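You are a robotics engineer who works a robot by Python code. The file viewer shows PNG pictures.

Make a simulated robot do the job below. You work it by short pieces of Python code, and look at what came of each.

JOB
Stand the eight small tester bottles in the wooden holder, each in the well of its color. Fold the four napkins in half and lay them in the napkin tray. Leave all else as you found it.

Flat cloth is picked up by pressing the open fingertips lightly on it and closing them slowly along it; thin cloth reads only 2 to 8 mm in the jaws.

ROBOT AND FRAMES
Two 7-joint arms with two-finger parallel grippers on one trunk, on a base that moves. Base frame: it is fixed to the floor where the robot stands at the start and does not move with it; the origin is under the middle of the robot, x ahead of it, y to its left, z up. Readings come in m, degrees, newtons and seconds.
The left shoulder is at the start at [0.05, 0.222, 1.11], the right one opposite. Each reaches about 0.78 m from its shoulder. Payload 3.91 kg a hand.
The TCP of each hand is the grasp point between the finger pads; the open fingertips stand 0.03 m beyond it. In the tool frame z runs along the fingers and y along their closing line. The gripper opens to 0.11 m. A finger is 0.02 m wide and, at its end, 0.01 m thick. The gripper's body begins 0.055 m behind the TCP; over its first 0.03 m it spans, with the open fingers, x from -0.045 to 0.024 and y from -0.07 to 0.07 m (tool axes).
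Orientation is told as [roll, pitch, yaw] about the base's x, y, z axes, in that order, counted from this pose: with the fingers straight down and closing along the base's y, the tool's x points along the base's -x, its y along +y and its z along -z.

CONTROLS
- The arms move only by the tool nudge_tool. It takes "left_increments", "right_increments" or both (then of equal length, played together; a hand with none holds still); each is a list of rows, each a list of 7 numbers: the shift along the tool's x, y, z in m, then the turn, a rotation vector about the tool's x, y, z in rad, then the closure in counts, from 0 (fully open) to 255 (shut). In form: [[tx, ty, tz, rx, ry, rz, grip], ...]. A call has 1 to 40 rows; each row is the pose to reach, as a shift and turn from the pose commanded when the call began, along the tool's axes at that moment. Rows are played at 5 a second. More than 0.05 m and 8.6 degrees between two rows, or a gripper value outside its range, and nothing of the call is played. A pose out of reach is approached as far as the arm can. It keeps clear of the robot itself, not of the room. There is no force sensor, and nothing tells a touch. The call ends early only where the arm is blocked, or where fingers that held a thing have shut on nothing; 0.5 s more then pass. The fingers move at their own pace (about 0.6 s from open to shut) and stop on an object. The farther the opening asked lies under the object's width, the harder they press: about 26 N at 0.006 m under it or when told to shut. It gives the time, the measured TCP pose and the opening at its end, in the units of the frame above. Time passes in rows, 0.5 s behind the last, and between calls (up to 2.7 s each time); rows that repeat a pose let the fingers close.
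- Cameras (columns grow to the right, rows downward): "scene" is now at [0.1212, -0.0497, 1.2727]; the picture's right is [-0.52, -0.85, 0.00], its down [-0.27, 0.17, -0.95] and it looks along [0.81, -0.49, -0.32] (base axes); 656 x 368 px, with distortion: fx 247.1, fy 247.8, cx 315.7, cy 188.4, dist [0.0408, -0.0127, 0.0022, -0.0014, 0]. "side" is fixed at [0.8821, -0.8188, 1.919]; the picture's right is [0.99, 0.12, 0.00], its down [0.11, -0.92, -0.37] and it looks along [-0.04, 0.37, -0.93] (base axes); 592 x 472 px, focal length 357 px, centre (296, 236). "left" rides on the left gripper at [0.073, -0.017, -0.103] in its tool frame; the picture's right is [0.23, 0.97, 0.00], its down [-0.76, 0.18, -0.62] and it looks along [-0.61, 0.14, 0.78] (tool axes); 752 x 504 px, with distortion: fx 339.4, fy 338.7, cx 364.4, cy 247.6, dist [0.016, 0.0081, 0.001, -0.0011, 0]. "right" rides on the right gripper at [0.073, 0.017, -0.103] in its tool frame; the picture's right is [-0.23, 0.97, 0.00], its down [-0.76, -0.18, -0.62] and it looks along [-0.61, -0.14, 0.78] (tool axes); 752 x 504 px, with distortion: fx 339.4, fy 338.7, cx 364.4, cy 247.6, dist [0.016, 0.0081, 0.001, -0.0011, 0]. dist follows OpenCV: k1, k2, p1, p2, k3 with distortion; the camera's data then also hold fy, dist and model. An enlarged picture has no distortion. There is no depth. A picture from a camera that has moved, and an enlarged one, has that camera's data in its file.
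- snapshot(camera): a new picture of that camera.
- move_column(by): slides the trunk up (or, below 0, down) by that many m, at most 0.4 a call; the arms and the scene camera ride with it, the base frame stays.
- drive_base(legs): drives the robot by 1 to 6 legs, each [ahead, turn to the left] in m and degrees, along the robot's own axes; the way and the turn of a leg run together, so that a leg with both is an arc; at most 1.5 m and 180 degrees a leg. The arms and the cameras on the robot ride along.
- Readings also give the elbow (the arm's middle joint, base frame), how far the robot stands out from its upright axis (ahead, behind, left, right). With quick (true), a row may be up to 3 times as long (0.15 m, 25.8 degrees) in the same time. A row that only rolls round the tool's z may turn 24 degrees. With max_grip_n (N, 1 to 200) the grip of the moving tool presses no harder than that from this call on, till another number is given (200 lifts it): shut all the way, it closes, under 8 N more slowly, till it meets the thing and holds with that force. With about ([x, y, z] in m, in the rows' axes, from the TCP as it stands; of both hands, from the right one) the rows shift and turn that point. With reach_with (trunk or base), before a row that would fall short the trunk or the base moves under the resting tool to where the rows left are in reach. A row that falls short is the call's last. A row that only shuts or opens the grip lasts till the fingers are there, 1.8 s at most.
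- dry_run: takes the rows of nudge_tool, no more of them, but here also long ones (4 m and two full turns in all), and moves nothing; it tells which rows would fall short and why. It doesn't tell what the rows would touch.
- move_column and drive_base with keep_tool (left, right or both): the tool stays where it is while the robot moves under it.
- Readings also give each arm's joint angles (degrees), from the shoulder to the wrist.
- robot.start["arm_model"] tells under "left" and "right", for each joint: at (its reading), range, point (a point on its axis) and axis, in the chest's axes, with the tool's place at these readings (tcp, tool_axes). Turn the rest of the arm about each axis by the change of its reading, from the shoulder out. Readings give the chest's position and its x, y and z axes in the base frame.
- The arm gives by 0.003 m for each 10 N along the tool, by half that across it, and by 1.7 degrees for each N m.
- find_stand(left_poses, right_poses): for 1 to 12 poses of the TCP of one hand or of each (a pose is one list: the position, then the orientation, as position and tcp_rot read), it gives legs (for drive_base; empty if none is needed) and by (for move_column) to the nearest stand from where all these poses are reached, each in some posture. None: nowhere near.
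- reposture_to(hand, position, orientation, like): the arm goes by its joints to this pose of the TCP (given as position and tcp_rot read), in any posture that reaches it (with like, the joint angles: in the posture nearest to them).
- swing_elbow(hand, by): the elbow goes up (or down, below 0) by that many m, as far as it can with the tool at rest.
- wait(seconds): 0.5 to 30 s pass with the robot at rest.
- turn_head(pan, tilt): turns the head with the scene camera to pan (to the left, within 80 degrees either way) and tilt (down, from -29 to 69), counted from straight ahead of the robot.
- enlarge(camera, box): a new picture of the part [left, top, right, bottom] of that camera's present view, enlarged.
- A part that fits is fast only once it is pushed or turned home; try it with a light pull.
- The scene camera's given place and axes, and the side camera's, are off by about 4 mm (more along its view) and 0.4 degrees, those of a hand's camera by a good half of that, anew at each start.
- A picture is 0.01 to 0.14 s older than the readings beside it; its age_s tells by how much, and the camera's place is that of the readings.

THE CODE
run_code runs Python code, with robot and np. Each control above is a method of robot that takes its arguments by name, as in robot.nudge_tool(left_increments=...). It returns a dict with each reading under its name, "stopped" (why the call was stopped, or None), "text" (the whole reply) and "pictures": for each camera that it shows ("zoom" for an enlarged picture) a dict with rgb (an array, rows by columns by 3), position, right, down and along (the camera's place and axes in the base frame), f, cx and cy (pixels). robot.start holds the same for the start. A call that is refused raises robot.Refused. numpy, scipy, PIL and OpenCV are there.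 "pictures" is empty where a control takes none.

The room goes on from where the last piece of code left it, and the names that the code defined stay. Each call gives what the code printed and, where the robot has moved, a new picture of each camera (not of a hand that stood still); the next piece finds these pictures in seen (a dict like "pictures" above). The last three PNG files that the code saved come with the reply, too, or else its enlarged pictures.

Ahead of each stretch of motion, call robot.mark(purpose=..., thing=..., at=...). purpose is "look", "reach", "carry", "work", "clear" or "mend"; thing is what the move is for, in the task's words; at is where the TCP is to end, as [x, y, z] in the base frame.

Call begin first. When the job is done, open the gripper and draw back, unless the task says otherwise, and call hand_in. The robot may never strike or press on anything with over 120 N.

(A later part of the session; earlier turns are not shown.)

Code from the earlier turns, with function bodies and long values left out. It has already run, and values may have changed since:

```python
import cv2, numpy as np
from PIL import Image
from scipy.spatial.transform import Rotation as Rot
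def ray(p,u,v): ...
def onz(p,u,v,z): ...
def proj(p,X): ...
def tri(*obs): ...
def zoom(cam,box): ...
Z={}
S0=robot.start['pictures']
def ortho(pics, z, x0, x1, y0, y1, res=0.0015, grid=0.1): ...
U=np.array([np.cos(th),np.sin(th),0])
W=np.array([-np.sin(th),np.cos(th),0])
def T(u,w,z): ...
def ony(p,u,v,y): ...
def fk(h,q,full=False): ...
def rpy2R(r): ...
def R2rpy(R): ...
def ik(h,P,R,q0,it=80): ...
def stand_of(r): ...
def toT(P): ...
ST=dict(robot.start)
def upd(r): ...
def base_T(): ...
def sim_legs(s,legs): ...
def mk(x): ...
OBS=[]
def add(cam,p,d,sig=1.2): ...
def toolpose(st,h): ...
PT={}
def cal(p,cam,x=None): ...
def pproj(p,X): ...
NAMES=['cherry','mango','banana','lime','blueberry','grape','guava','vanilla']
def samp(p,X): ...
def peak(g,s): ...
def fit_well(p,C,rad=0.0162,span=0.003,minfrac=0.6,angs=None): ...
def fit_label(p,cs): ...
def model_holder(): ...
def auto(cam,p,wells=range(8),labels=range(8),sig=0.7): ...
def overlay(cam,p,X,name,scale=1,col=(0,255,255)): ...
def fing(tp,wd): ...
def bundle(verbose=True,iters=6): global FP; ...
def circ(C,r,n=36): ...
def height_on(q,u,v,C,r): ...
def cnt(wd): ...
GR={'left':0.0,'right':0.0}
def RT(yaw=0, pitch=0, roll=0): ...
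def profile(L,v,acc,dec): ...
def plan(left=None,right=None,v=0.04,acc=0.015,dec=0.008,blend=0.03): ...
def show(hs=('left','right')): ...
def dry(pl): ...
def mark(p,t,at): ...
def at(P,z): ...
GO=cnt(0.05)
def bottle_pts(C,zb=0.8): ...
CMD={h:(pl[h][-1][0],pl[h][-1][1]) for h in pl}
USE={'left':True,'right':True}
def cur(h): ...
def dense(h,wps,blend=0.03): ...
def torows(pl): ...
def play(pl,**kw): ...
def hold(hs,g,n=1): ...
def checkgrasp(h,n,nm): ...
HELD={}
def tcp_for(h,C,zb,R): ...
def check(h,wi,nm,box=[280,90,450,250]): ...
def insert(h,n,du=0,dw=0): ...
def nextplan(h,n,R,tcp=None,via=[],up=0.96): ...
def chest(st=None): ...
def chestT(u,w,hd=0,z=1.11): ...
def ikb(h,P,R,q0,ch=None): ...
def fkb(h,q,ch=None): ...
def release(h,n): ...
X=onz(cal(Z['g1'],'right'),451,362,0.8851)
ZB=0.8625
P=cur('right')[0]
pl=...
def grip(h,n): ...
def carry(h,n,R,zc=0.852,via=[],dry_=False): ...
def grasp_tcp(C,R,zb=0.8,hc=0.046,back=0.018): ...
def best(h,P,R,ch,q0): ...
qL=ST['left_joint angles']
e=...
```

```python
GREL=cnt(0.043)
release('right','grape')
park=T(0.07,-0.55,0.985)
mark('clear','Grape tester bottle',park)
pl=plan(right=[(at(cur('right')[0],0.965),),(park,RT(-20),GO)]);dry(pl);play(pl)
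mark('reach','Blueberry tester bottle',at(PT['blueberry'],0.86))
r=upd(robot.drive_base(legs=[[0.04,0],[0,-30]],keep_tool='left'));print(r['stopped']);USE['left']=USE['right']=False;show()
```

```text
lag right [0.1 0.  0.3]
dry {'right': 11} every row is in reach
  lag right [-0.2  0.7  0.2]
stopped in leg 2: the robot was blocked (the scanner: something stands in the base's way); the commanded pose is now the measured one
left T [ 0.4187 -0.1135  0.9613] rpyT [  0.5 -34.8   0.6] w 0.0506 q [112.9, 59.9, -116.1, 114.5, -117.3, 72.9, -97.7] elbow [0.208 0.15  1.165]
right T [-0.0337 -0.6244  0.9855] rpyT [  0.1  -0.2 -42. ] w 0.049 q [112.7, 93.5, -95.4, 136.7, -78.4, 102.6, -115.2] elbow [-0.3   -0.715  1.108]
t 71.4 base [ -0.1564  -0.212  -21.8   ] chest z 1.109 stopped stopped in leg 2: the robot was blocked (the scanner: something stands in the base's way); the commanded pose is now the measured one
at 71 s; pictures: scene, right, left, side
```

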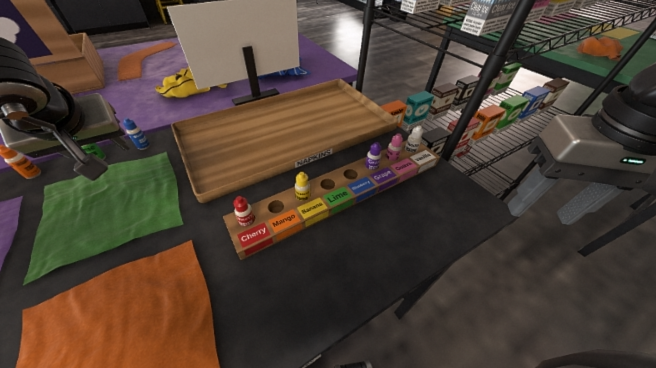

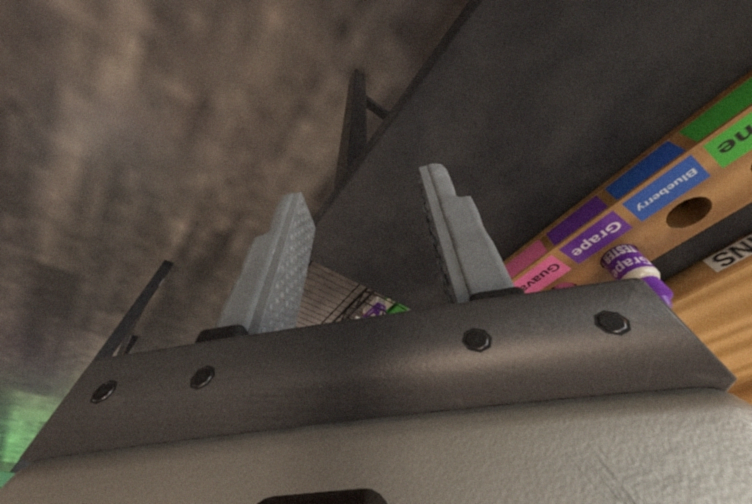

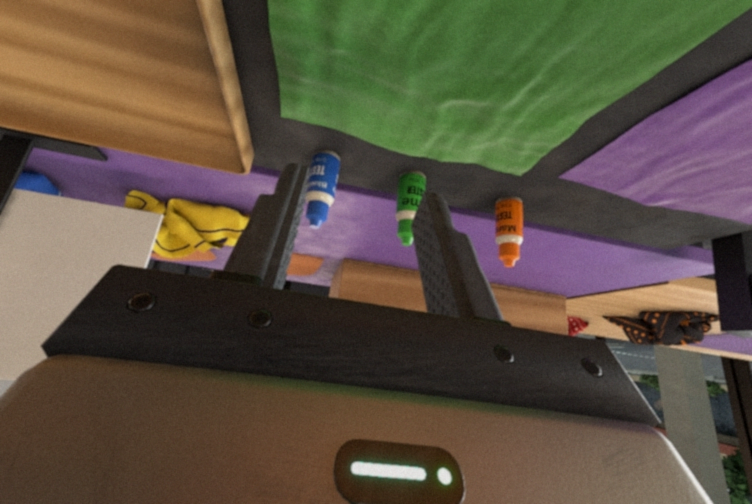

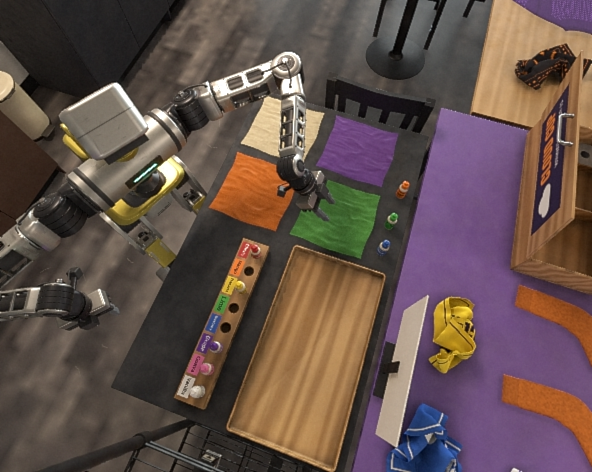

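```python
print(r['text'])
Z['leg']=zoom('side',[95,150,245,290])
Z['leg2']=zoom('scene',[230,250,500,368])
print('table corner now',toT(onz(cal(zoom('side',[90,350,190,430]),'side'),130,222,0.8)))
qL=ST['left_joint angles']
for tilt in (35,42):
    q=qL
    for n,yw in(('blueberry',-5),('lime',0),('mango',10)):
        R=RT(yw,tilt);q,e=ikb('left',grasp_tcp(PT[n],R),R,q);print(tilt,n,round(e,4),q.round())
        for yw2 in (-5,-12):
            R=RT(yw2,tilt);q,e=ikb('left',grasp_tcp(PT['w%d'%NAMES.index(n)],R,0.806),R,q);print('     well',yw2,round(e,4),q.round())
```

```text
t: 71.4
left_position: [0.9157, -0.321, 0.9613]
left_tcp_rot: [0.5, -34.8, -12.0]
left_width: 0.0506
left_joint angles: [112.9, 59.9, -116.1, 114.5, -117.3, 72.9, -97.7]
left_elbow: [0.768, -0.018, 1.165]
right_position: [0.3628, -0.7209, 0.9855]
right_tcp_rot: [0.1, -0.2, -54.6]
right_width: 0.049
right_joint angles: [112.7, 93.5, -95.4, 136.7, -78.4, 102.6, -115.2]
right_elbow: [0.083, -0.751, 1.108]
trunk travel left (down, up): [-0.351, 0.131]
robot x, y, heading: [0.333, -0.2917, -34.4]
stands out: [0.53, 0.29, 0.54, 0.58]
chest position: [0.3332, -0.2917, 1.109]
chest axes: [[0.8262, -0.5634, 0.0], [0.5634, 0.8262, 0.0], [0.0, 0.0, 1.0]]
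head pan, tilt: [-7.9, 48.0]
stopped in leg 2: the robot was blocked (the scanner: something stands in the base's way); the commanded pose is now the measured one
table corner now [ 0.0018 -0.7986  0.8   ]
35 blueberry 0.0001 [  88.   31. -112.   43.  -96.   43. -141.]
     well -5 0.0008 [  75.  -21.  -90.   58. -139.   91.  -83.]
     well -12 0.0 [  76.  -18.  -91.   64. -139.   89.  -87.]
35 lime 0.0 [  77.   44.  -85.   48. -113.   51. -147.]
     well -5 0.0 [  75.   -8.  -91.   80. -138.   97.  -77.]
     well -12 0.0 [  76.   -5.  -92.   84. -138.   94.  -81.]
35 mango 0.0 [  78.   48.  -85.   34. -104.   47. -157.]
     well -5 0.0 [  75.   14.  -93.  112. -138.  103.  -69.]
     well -12 0.0 [  76.   17.  -94.  114. -139.   98.  -74.]
42 blueberry 0.0 [  89.   35. -116.   53. -109.   37. -126.]
     well -5 0.0026 [  72.  -21.  -90.   61. -149.   94.  -81.]
     well -12 0.0 [  72.  -18.  -91.   66. -149.   91.  -85.]
42 lime 0.0001 [  76.   48.  -86.   57. -123.   45. -135.]
     well -5 0.0 [  71.   -9.  -91.   82. -149.  101.  -76.]
     well -12 0.0 [  72.   -6.  -92.   87. -149.   97.  -80.]
42 mango 0.0001 [  76.   54.  -87.   46. -114.   41. -144.]
     well -5 0.0001 [  70.   13.  -93.  113. -149.  108.  -70.]
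     well -12 0.0 [  72.   16.  -94.  116. -150.  103.  -74.]
at 71 s; pictures: 129_zoom.png, 130_zoom.png, 131_zoom.png
```

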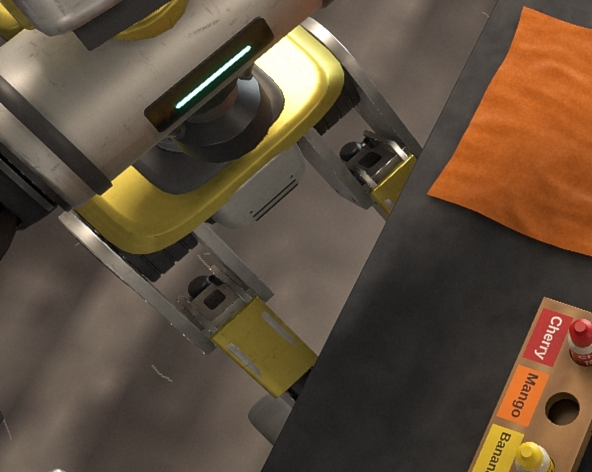

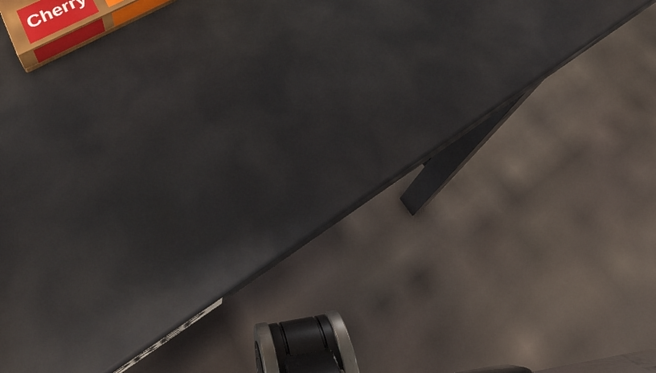

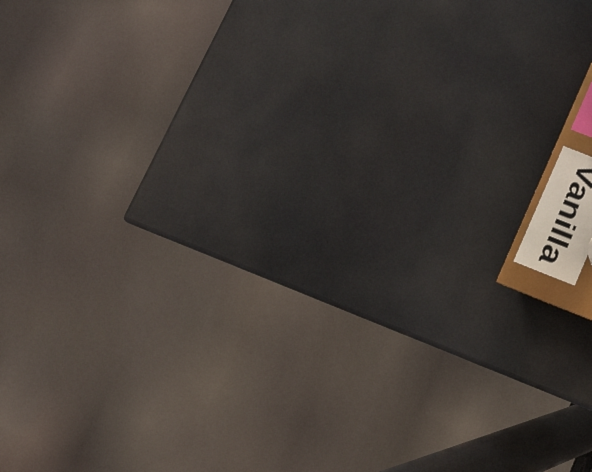

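```python
def dryseq(h,poses):
    P0,Rr=cur(h)
    rows=[[float(a) for a in np.r_[Rr.T@(P-P0),Rot.from_matrix(Rr.T@R).as_rotvec()]]+[int(GR[h])] for P,R in poses]
    print(robot.dry_run(**{h+'_increments':rows})['text'])
def pair(n,yg,yw,tilt=35):
    Rg=RT(yg,tilt);Rw=RT(yw,tilt);g=grasp_tcp(PT[n],Rg);w=grasp_tcp(PT['w%d'%NAMES.index(n)],Rw,0.806)
    return [(g-0.06*Rg[:,2],Rg),(g,Rg),(g+[0,0,0.06],Rg),(w+0.08*U+[0,0,0.09],Rw),(w+[0,0,0.06],Rw),(w,Rw),(w+[0,0,0.08],Rw)]
dryseq('left',pair('blueberry',-5,-12)+pair('lime',0,-5)+pair('mango',10,-3))
dryseq('left',pair('blueberry',-5,-18,33)+pair('lime',0,-5)+pair('mango',10,-3))
Z['b1']=zoom('left',[270,130,560,290])
overlay('left',Z['b1'],np.concatenate([bottle_pts(PT[n]) for n in('blueberry','lime','mango')]),'o1.png',1.5);
```

```text
Traceback (most recent call last):
  File "code36", line 8, in <module>
    dryseq('left',pair('blueberry',-5,-12)+pair('lime',0,-5)+pair('mango',10,-3))
    ~~~~~~^^^^^^^^^^^^^^^^^^^^^^^^^^^^^^^^^^^^^^^^^^^^^^^^^^^^^^^^^^^^^^^^^^^^^^^
  File "code36", line 4, in dryseq
    print(robot.dry_run(**{h+'_increments':rows})['text'])
          ~~~~~~~~~~~~~^^^^^^^^^^^^^^^^^^^^^^^^^^
Refused: row 20 goes too far
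at 71 s; pictures: scene, side
```

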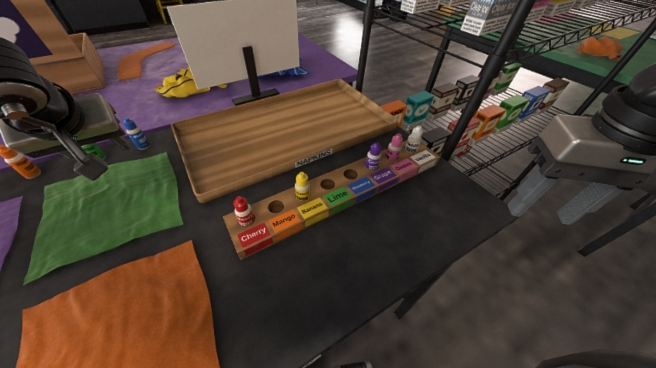

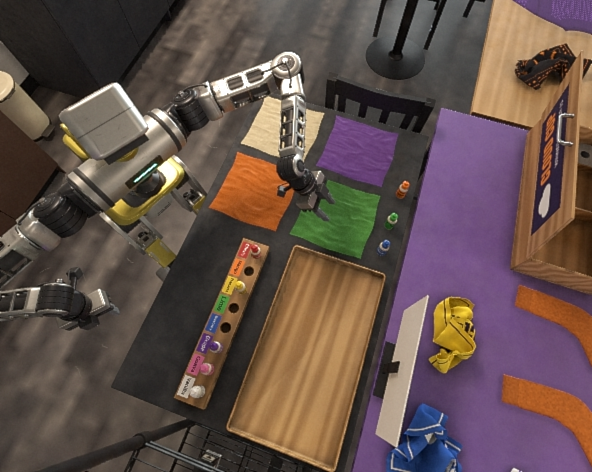

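```python
dryseq('left',pair('blueberry',-5,-12))
dryseq('left',pair('blueberry',-5,-18,33))
dryseq('left',pair('lime',0,-5)+pair('mango',10,-3))
Z['b1']=zoom('left',[270,130,560,290])
overlay('left',Z['b1'],np.concatenate([bottle_pts(PT[n]) for n in('blueberry','lime','mango')]),'o1.png',1.5);
```

```text
every row is in reach
every row is in reach
every row is in reach
at 71 s; pictures: scene, side, o1.png
```

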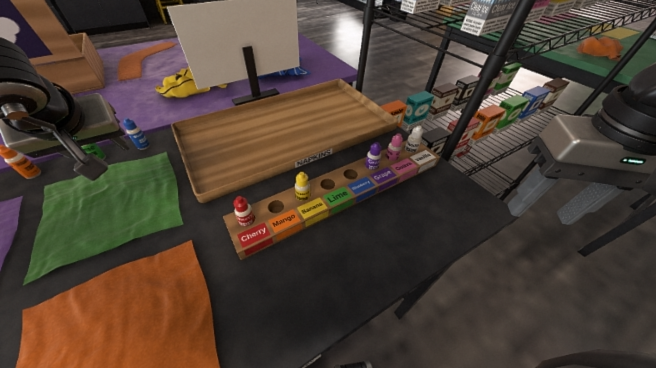

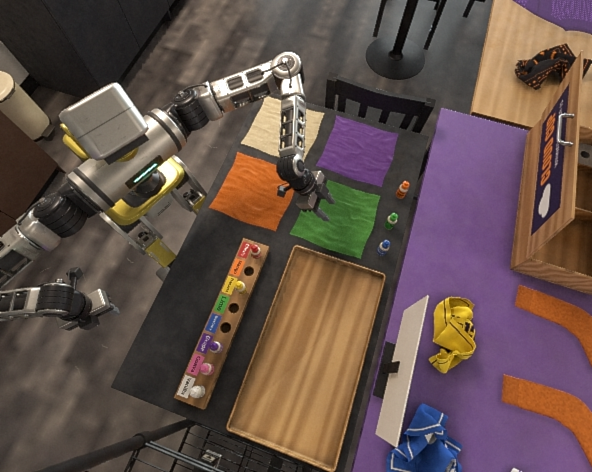

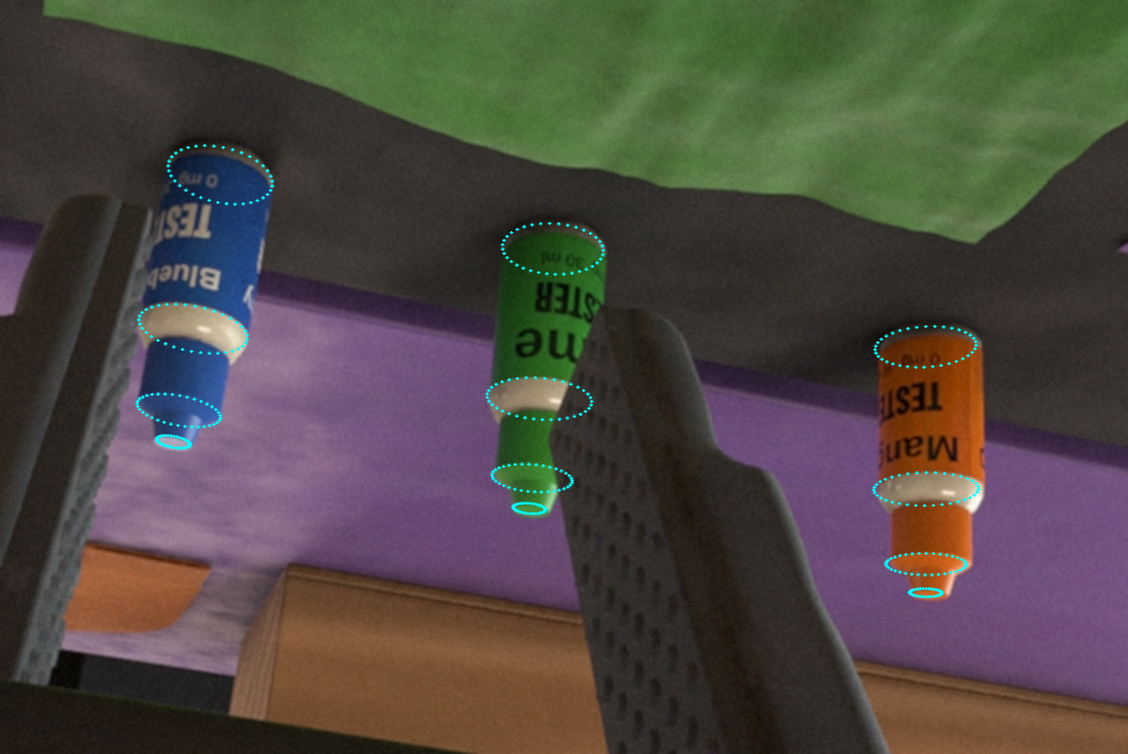

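```python
for n in('blueberry','lime','mango'): PT[n]=PT[n]+0.001*W
GB=cnt(0.056)
Rg=RT(-5,35);g=grasp_tcp(PT['blueberry'],Rg)
mark('reach','Blueberry tester bottle',g)
play(plan(left=[(g-0.06*Rg[:,2],Rg,GB),(g,Rg)]));show(['left'])
def checkgrasp(h,n,nm):
    p=zoom(h,[250,110,480,330]);overlay(h,p,np.r_[bottle_pts(PT[n]),fing(toolpose(ST,h),ST[h+'_width'])],nm,1.3);return p
checkgrasp('left','blueberry','o1.png');
```

```text
lag left [-0.1 -0.7 -0.3]
left T [ 0.6238 -0.1303  0.8604] rpyT [ -0.  -34.9  -5. ] w 0.0566 q [87.1, 31.7, -108.8, 43.2, -98.1, 44.5, -141.8] elbow [0.268 0.01  1.089]
t 73.8 base [ -0.1565  -0.2121 -21.8   ] chest z 1.109 stopped None
at 74 s; pictures: scene, left, side, o1.png
```

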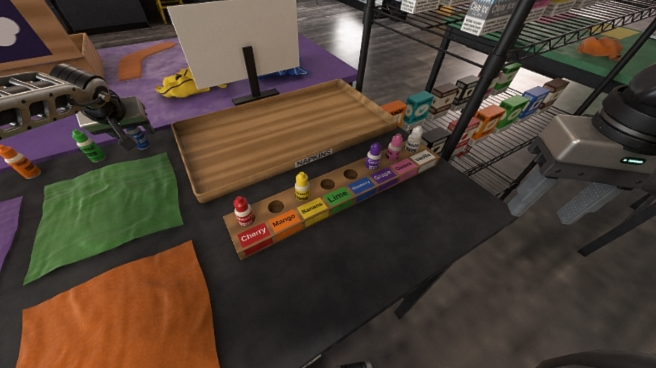

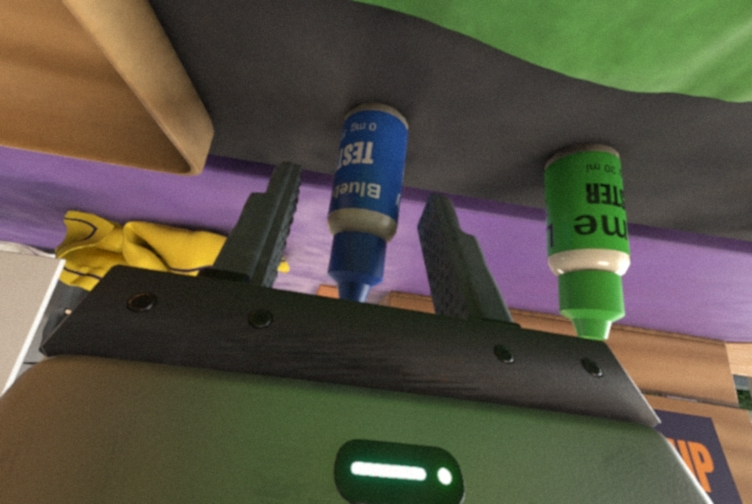

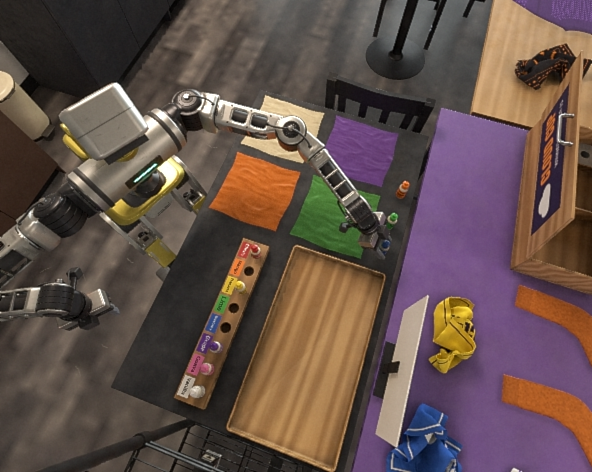

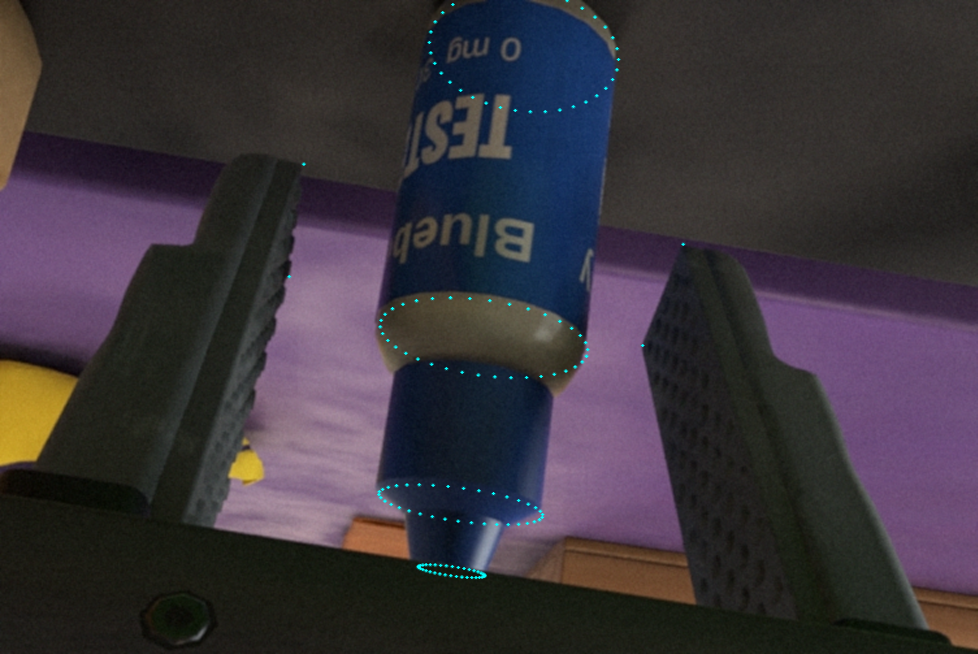

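```python
def check(h,wi,nm,box=[280,60,470,230]):
    p=zoom(h,box);P,R=toolpose(ST,h);b=P+R@HELD[h][0]
    print('bottle bottom - well',((toT(b)-toT(PT['w%d'%wi]))*1000).round(1))
    X=np.r_[bottle_pts(b,b[2]),circ(PT['w%d'%wi],0.016,60)]
    overlay(h,p,X,nm,1.3)
    c=proj(cal(S0['side'],'side'),PT['w%d'%wi]+[0,0,0.02])[0]
    p2=zoom('side',[int(c[0]-45),int(c[1]-36),int(c[0]+45),int(c[1]+36)])
    im=overlay('side',p2,X,None,3);H_,W_=im.shape[:2];Image.fromarray(im[H_//2-330:H_//2+330,W_//2-400:W_//2+400]).save('o2.png')
    c=proj(cal(seen_scene(),'scene'),PT['w%d'%wi]+[0,0,0.01])[0]
    p3=zoom('scene',[int(c[0]-50),int(c[1]-28),int(c[0]+50),int(c[1]+28)]);overlay('scene',p3,X,'o3.png',1.5)
def seen_scene(): return robot.snapshot(camera='scene')['pictures']['scene']
def far_carry(n,yw):
    Rw=RT(yw,35);C=PT['w%d'%NAMES.index(n)]
    carry('left',n,Rw,zc=0.858,via=[(tcp_for('left',C+0.085*U+0.005*W,0.865,Rw),Rw)])
if grip('left','blueberry'): far_carry('blueberry',-14)
```

```text
lag left [ 0.2 -0.2 -0.2]
width 0.0288 bottom in tool [0.0264 0.     0.0554]
  lag left [-0.3 -0.3 -0. ]
left T [ 0.2401 -0.5322  0.8965] rpyT [  0.1 -35.  -14.1] w 0.0287 q [97.2, -19.6, -110.6, 66.6, -110.2, 75.3, -79.5] elbow [ 0.183 -0.234  1.136]
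t 81.1 base [ -0.1564  -0.212  -21.8   ] chest z 1.1084 stopped None
bottle bottom - well [-0.3 -0.2  6. ]
at 81 s; pictures: scene, left, side, o1.png, o2.png, o3.png
```

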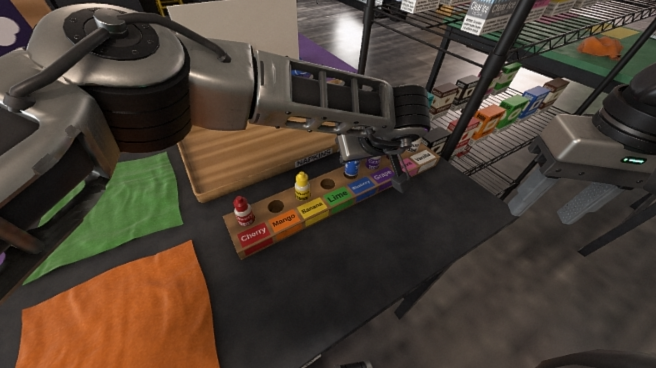

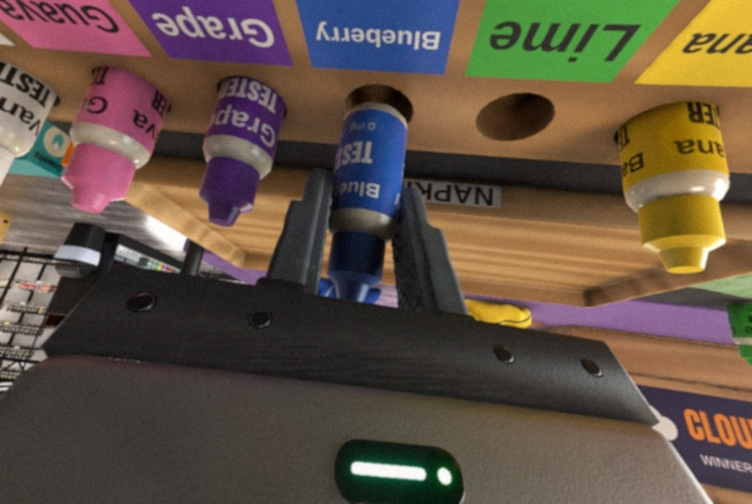

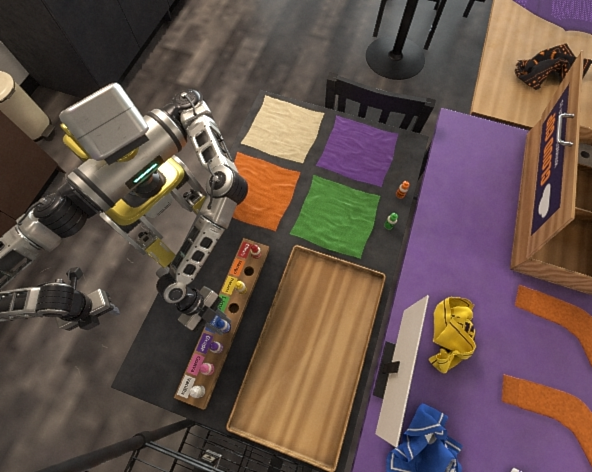

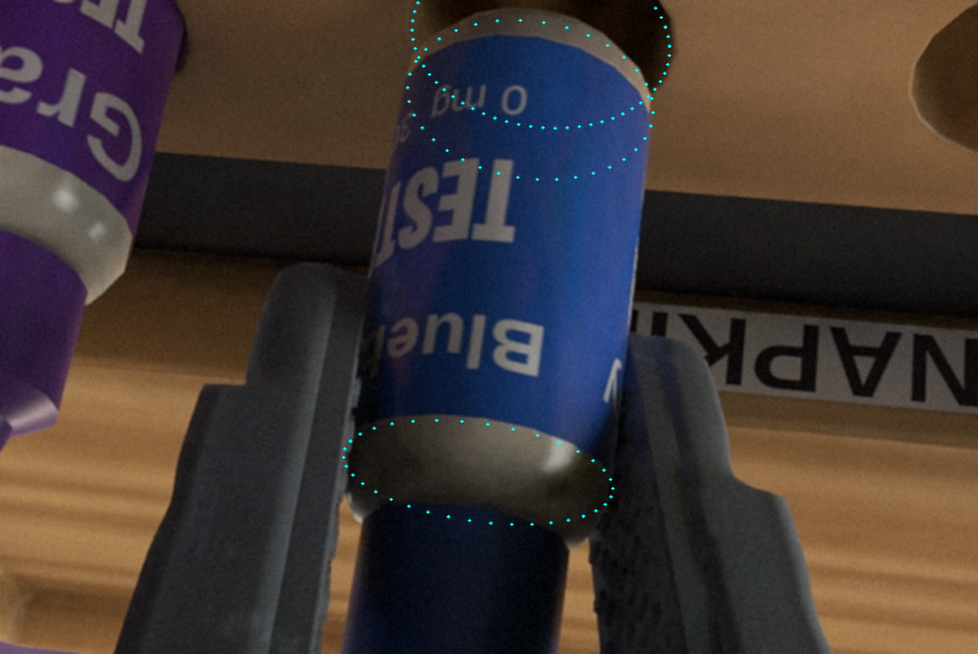

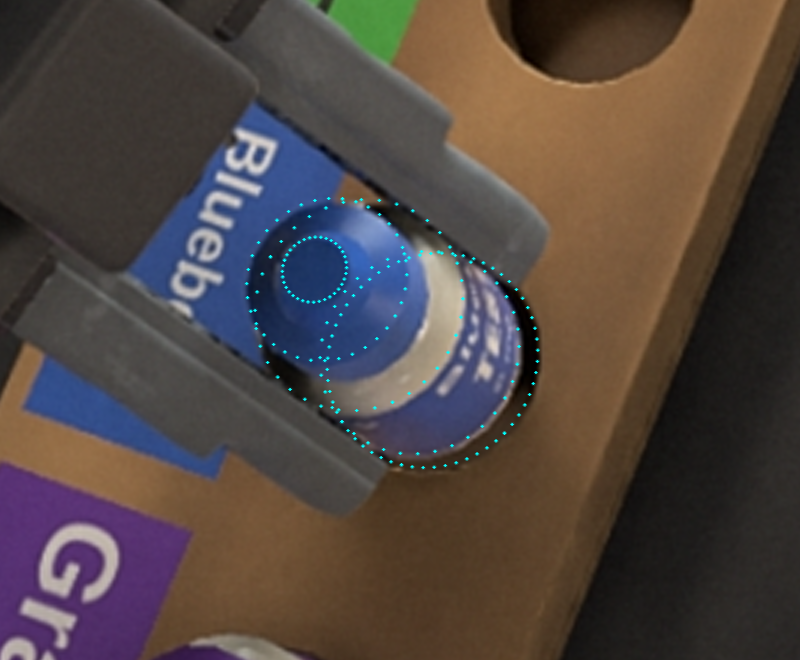

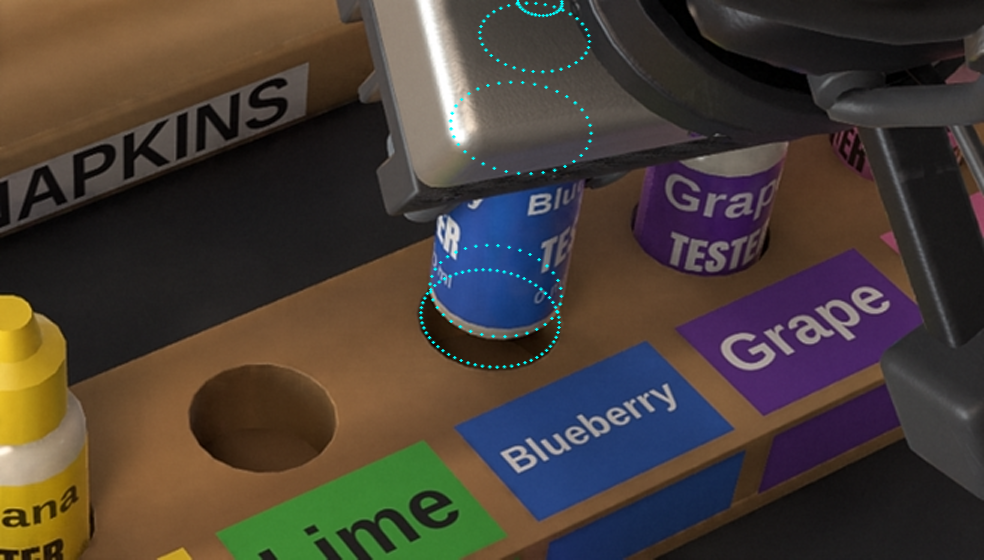

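```python
insert('left','blueberry',du=0.0002,dw=0.0002)
```

```text
lag left [-0.3 -0.1  1.8]
left T [ 0.2403 -0.5318  0.8688] rpyT [ -0.1 -35.1 -14. ] w 0.0287 q [94.1, -20.4, -113.2, 65.2, -112.3, 73.2, -78.0] elbow [ 0.181 -0.236  1.12 ]
t 82.4 base [ -0.1565  -0.2121 -21.8   ] chest z 1.1085 stopped None
bottle bottom - well [ -0.   -0.  -21.7]
at 82 s; pictures: scene, left, side, o1.png, o2.png, o3.png
```

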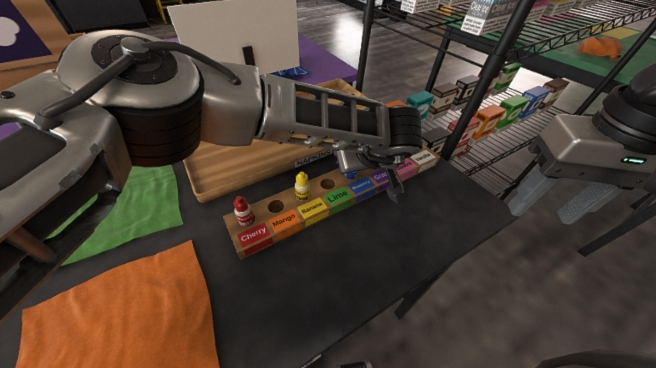

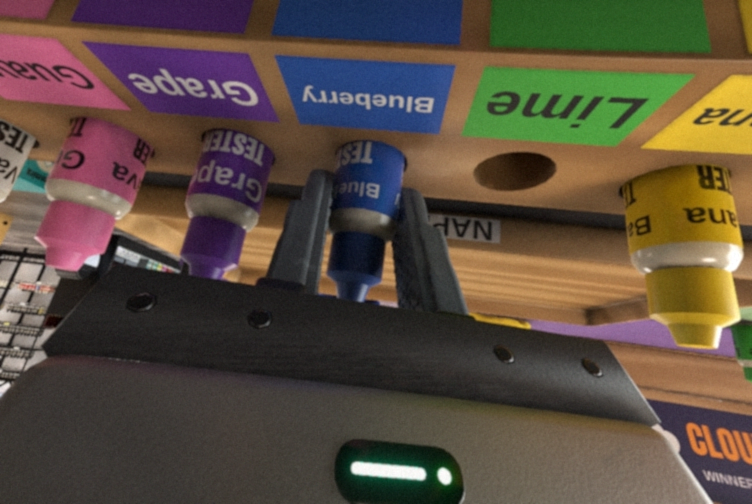

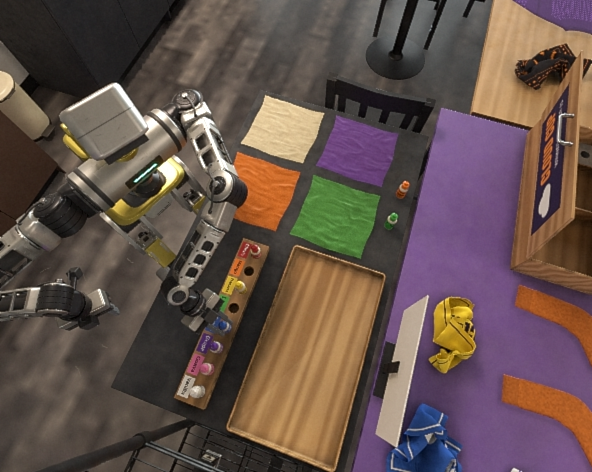

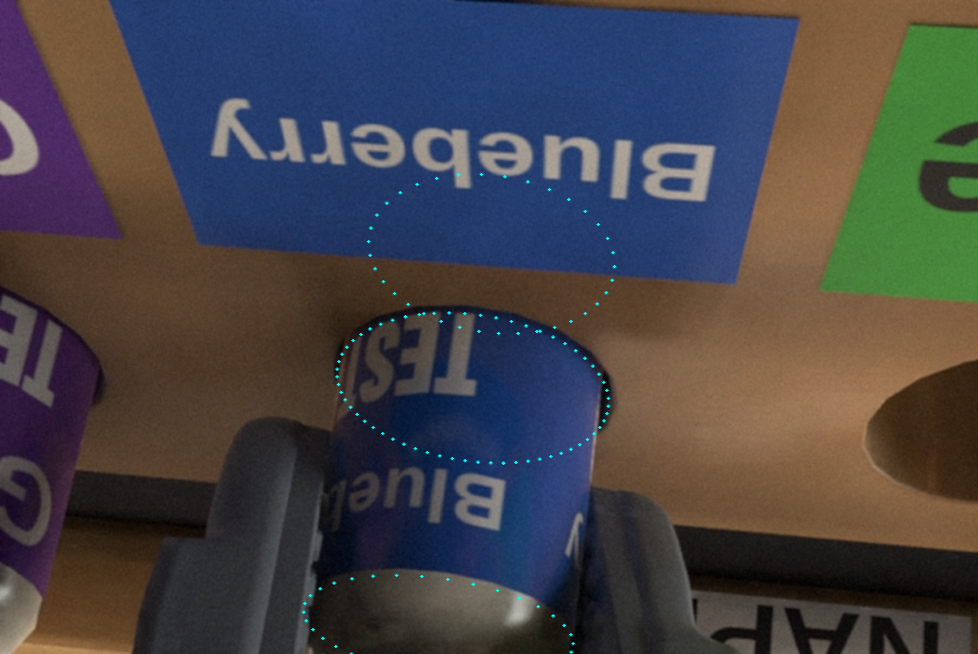

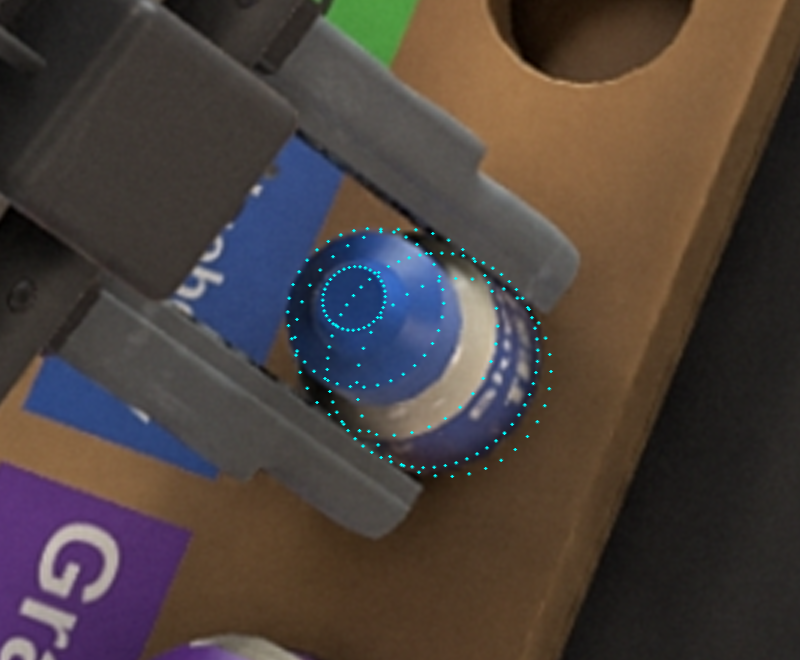

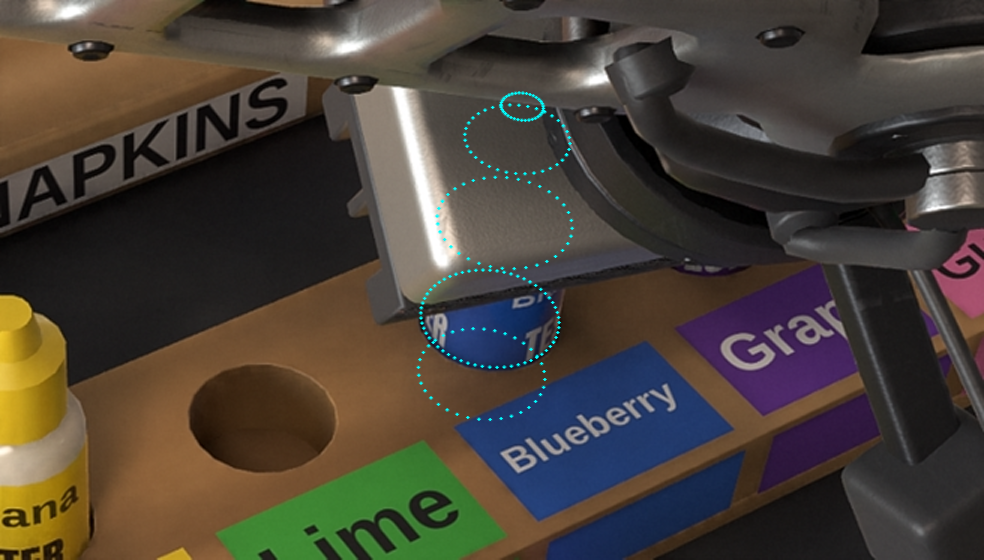

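```python
def far_reach(n,yg):
    Rg=RT(yg,35);g=grasp_tcp(PT[n],Rg);P,R=cur('left')
    mark('reach',n.capitalize()+' tester bottle',g)
    pl=plan(left=[(P+[0,0,0.10],R),(g-0.07*Rg[:,2],Rg,GB),(g,Rg)],blend=0.028)
    play(pl);show(['left']);checkgrasp('left',n,'o1.png')
release('left','blueberry')
far_reach('lime',0)
```

```text
lag left [-0.2 -0.  -0.3]
  lag left [ 0.  -0.2 -0.1]
left T [ 0.6247 -0.0302  0.8606] rpyT [  0.1 -34.9  -0.2] w 0.0547 q [89.8, 42.7, -114.3, 47.8, -93.8, 41.5, -144.1] elbow [0.257 0.066 1.1  ]
t 88.3 base [ -0.1564  -0.212  -21.8   ] chest z 1.1089 stopped None
at 88 s; pictures: scene, left, side, o1.png
```

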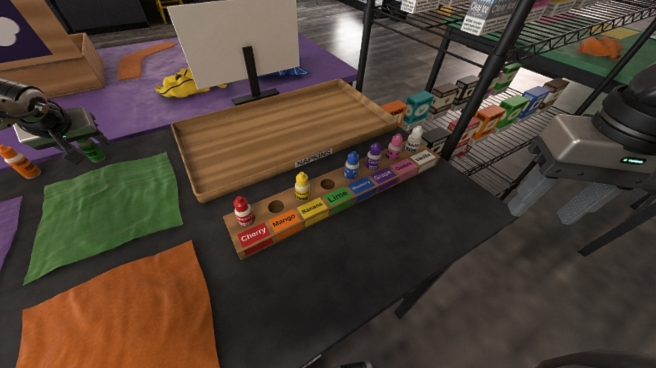

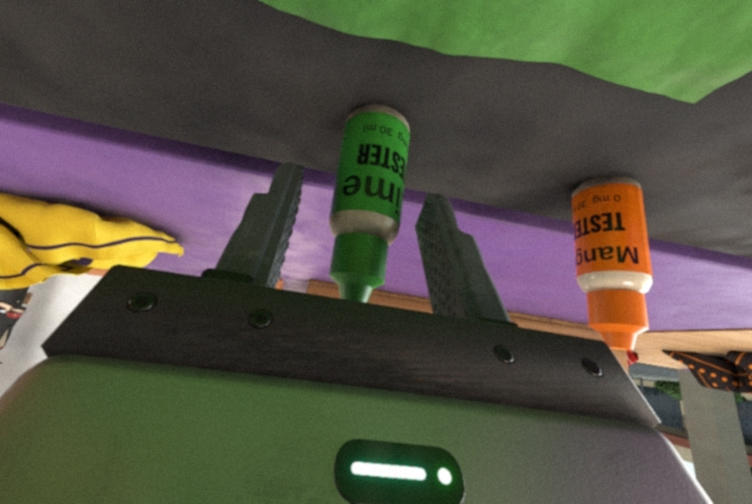

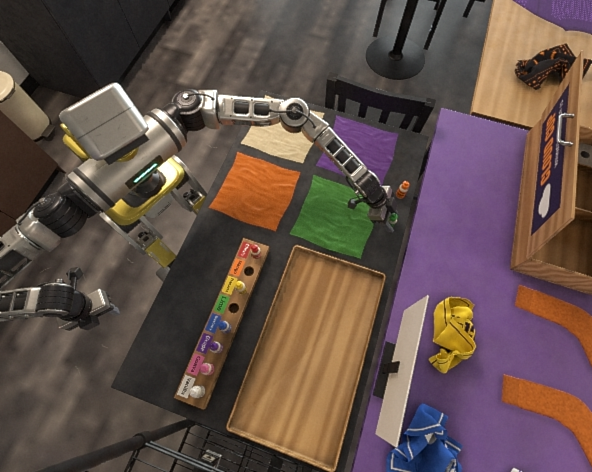

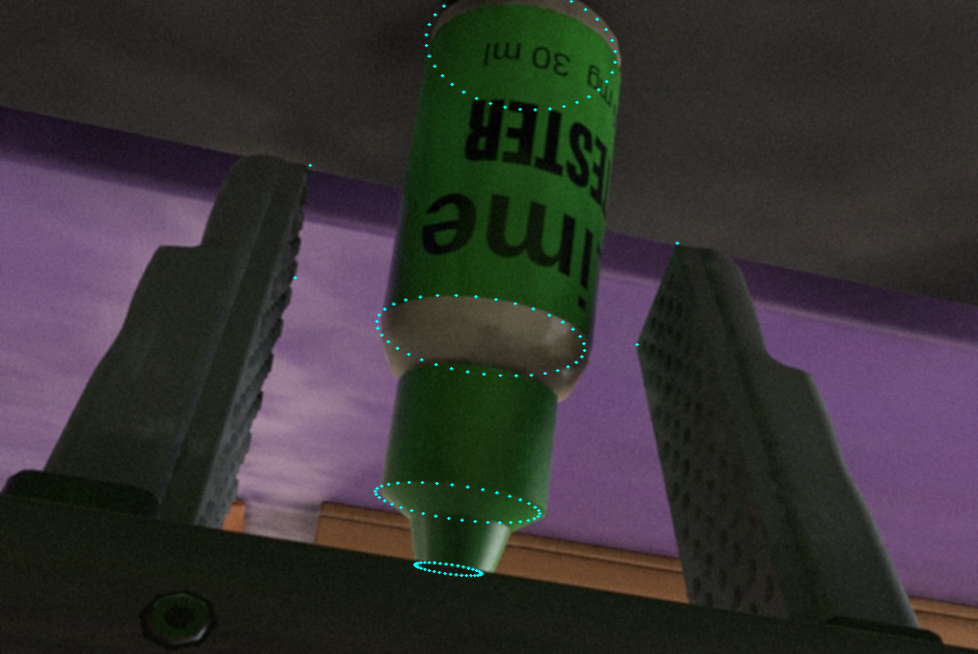

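```python
if grip('left','lime'): far_carry('lime',-3)
```

```text
lag left [0.2 0.2 0.1]
width 0.0288 bottom in tool [0.0264 0.     0.0557]
  lag left [-0.4 -0.2  0.1]
left T [ 0.2392 -0.4717  0.8969] rpyT [ -0.2 -34.9  -2.8] w 0.0288 q [99.5, -12.2, -110.8, 80.5, -109.8, 82.6, -64.2] elbow [ 0.207 -0.204  1.149]
t 95.3 base [ -0.1565  -0.2121 -21.8   ] chest z 1.1092 stopped None
bottle bottom - well [-0.5 -0.3  6. ]
at 95 s; pictures: scene, left, side, o1.png, o2.png, o3.png
```

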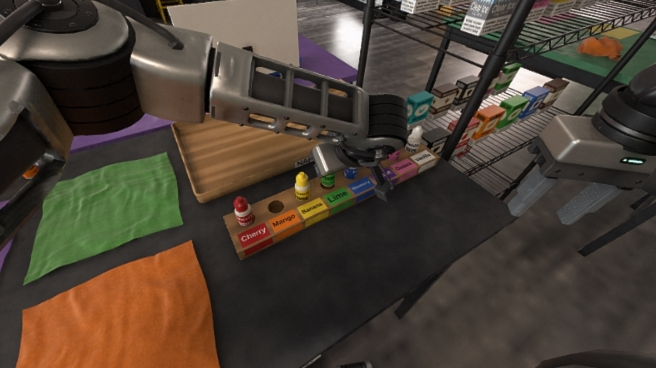

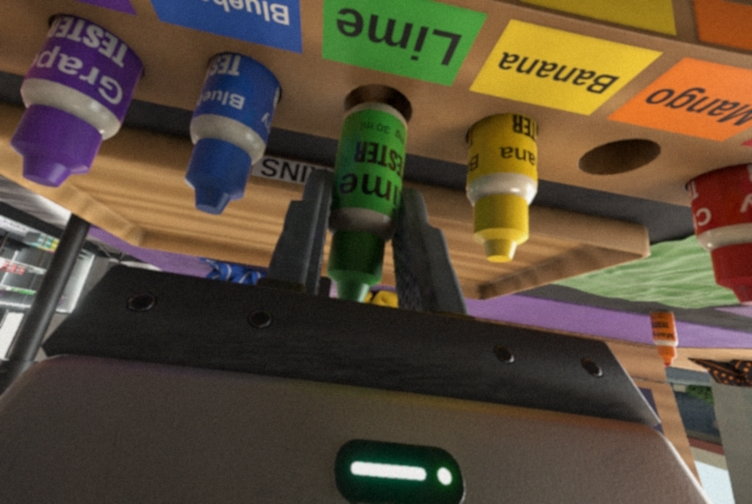

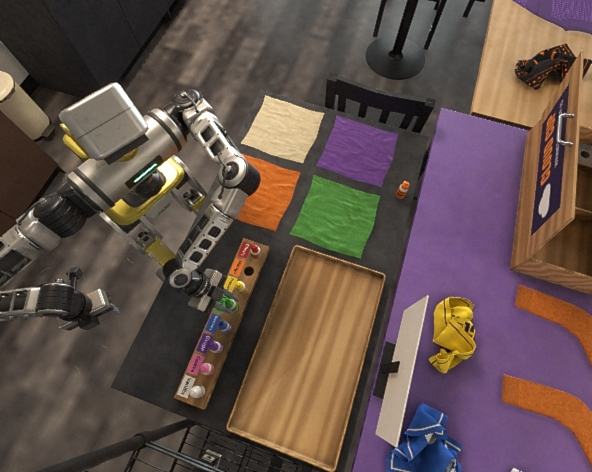

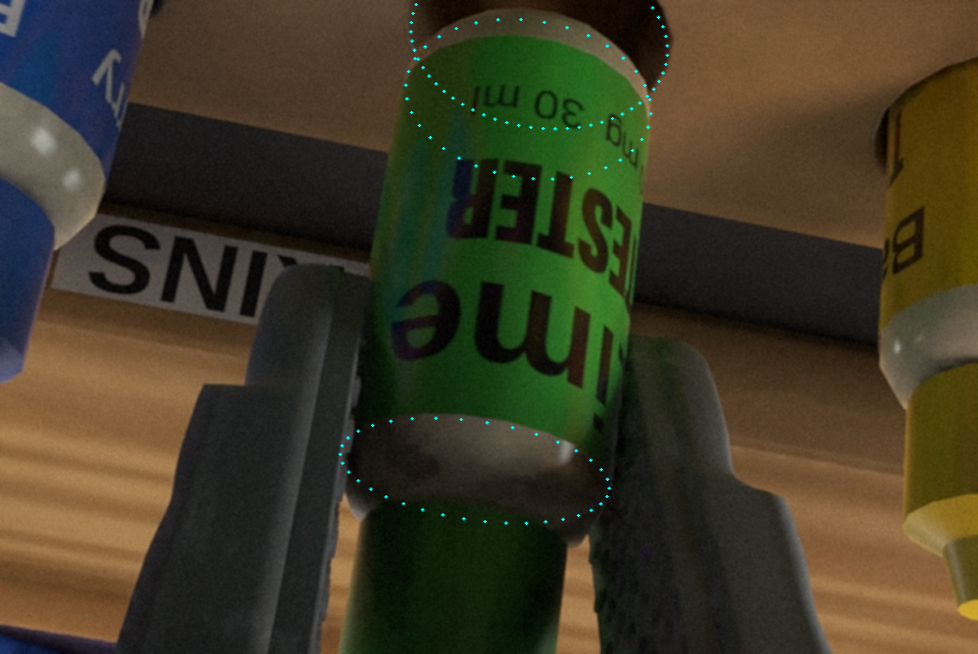

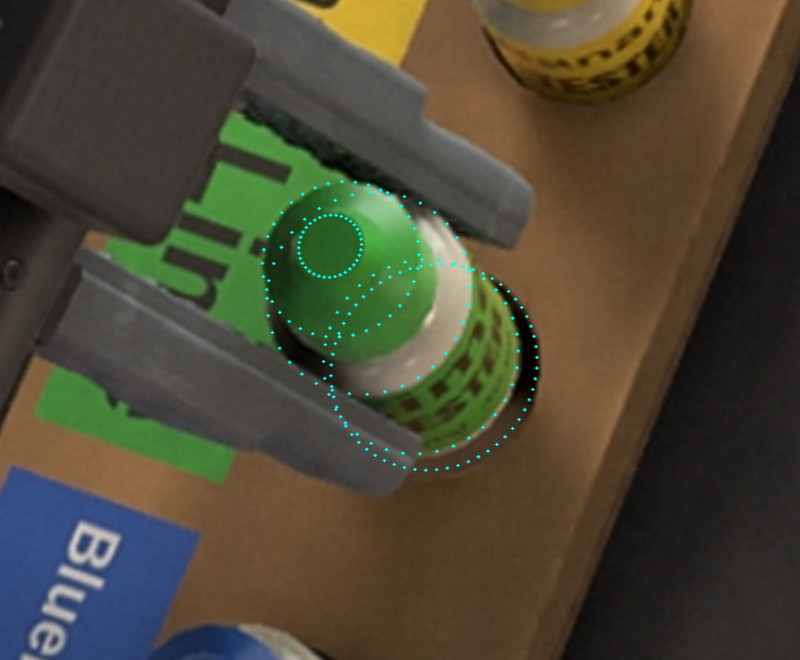

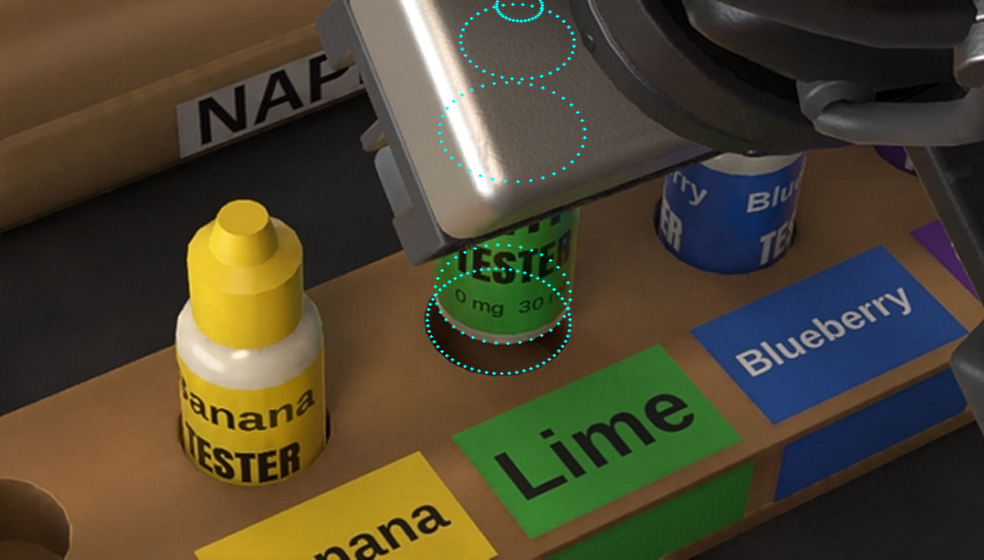

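```python
insert('left','lime',du=0.0004,dw=0.0002)
Image.open('o1.png').save('seated.png')
lag=toolpose(ST,'left')[0]-CMD['left'][0]
if not ST['stopped'] and np.linalg.norm(lag)<0.0025:
    release('left','lime')
    PT['mango']=PT['mango']+0.001*W
    far_reach('mango',8)
```

```text
lag left [-0.1 -0.1  1.8]
left T [ 0.2398 -0.4714  0.8691] rpyT [ -0.2 -35.   -2.8] w 0.0288 q [96.4, -13.1, -113.4, 79.1, -112.0, 80.6, -62.8] elbow [ 0.206 -0.208  1.133]
t 96.7 base [ -0.1564  -0.212  -21.8   ] chest z 1.1092 stopped None
bottle bottom - well [  0.3  -0.1 -21.7]
  lag left [-0.3 -0.2 -0.4]
  lag left [-0.2 -0.5 -0.4]
left T [0.6344 0.0989 0.8603] rpyT [  0.3 -35.    7.6] w 0.0548 q [86.2, 47.7, -112.3, 33.6, -81.8, 40.5, -160.4] elbow [0.247 0.09  1.088]
t 102.7 base [ -0.1565  -0.2121 -21.8   ] chest z 1.1097 stopped None
at 103 s; pictures: scene, left, side, o3.png, seated.png, o1.png
```

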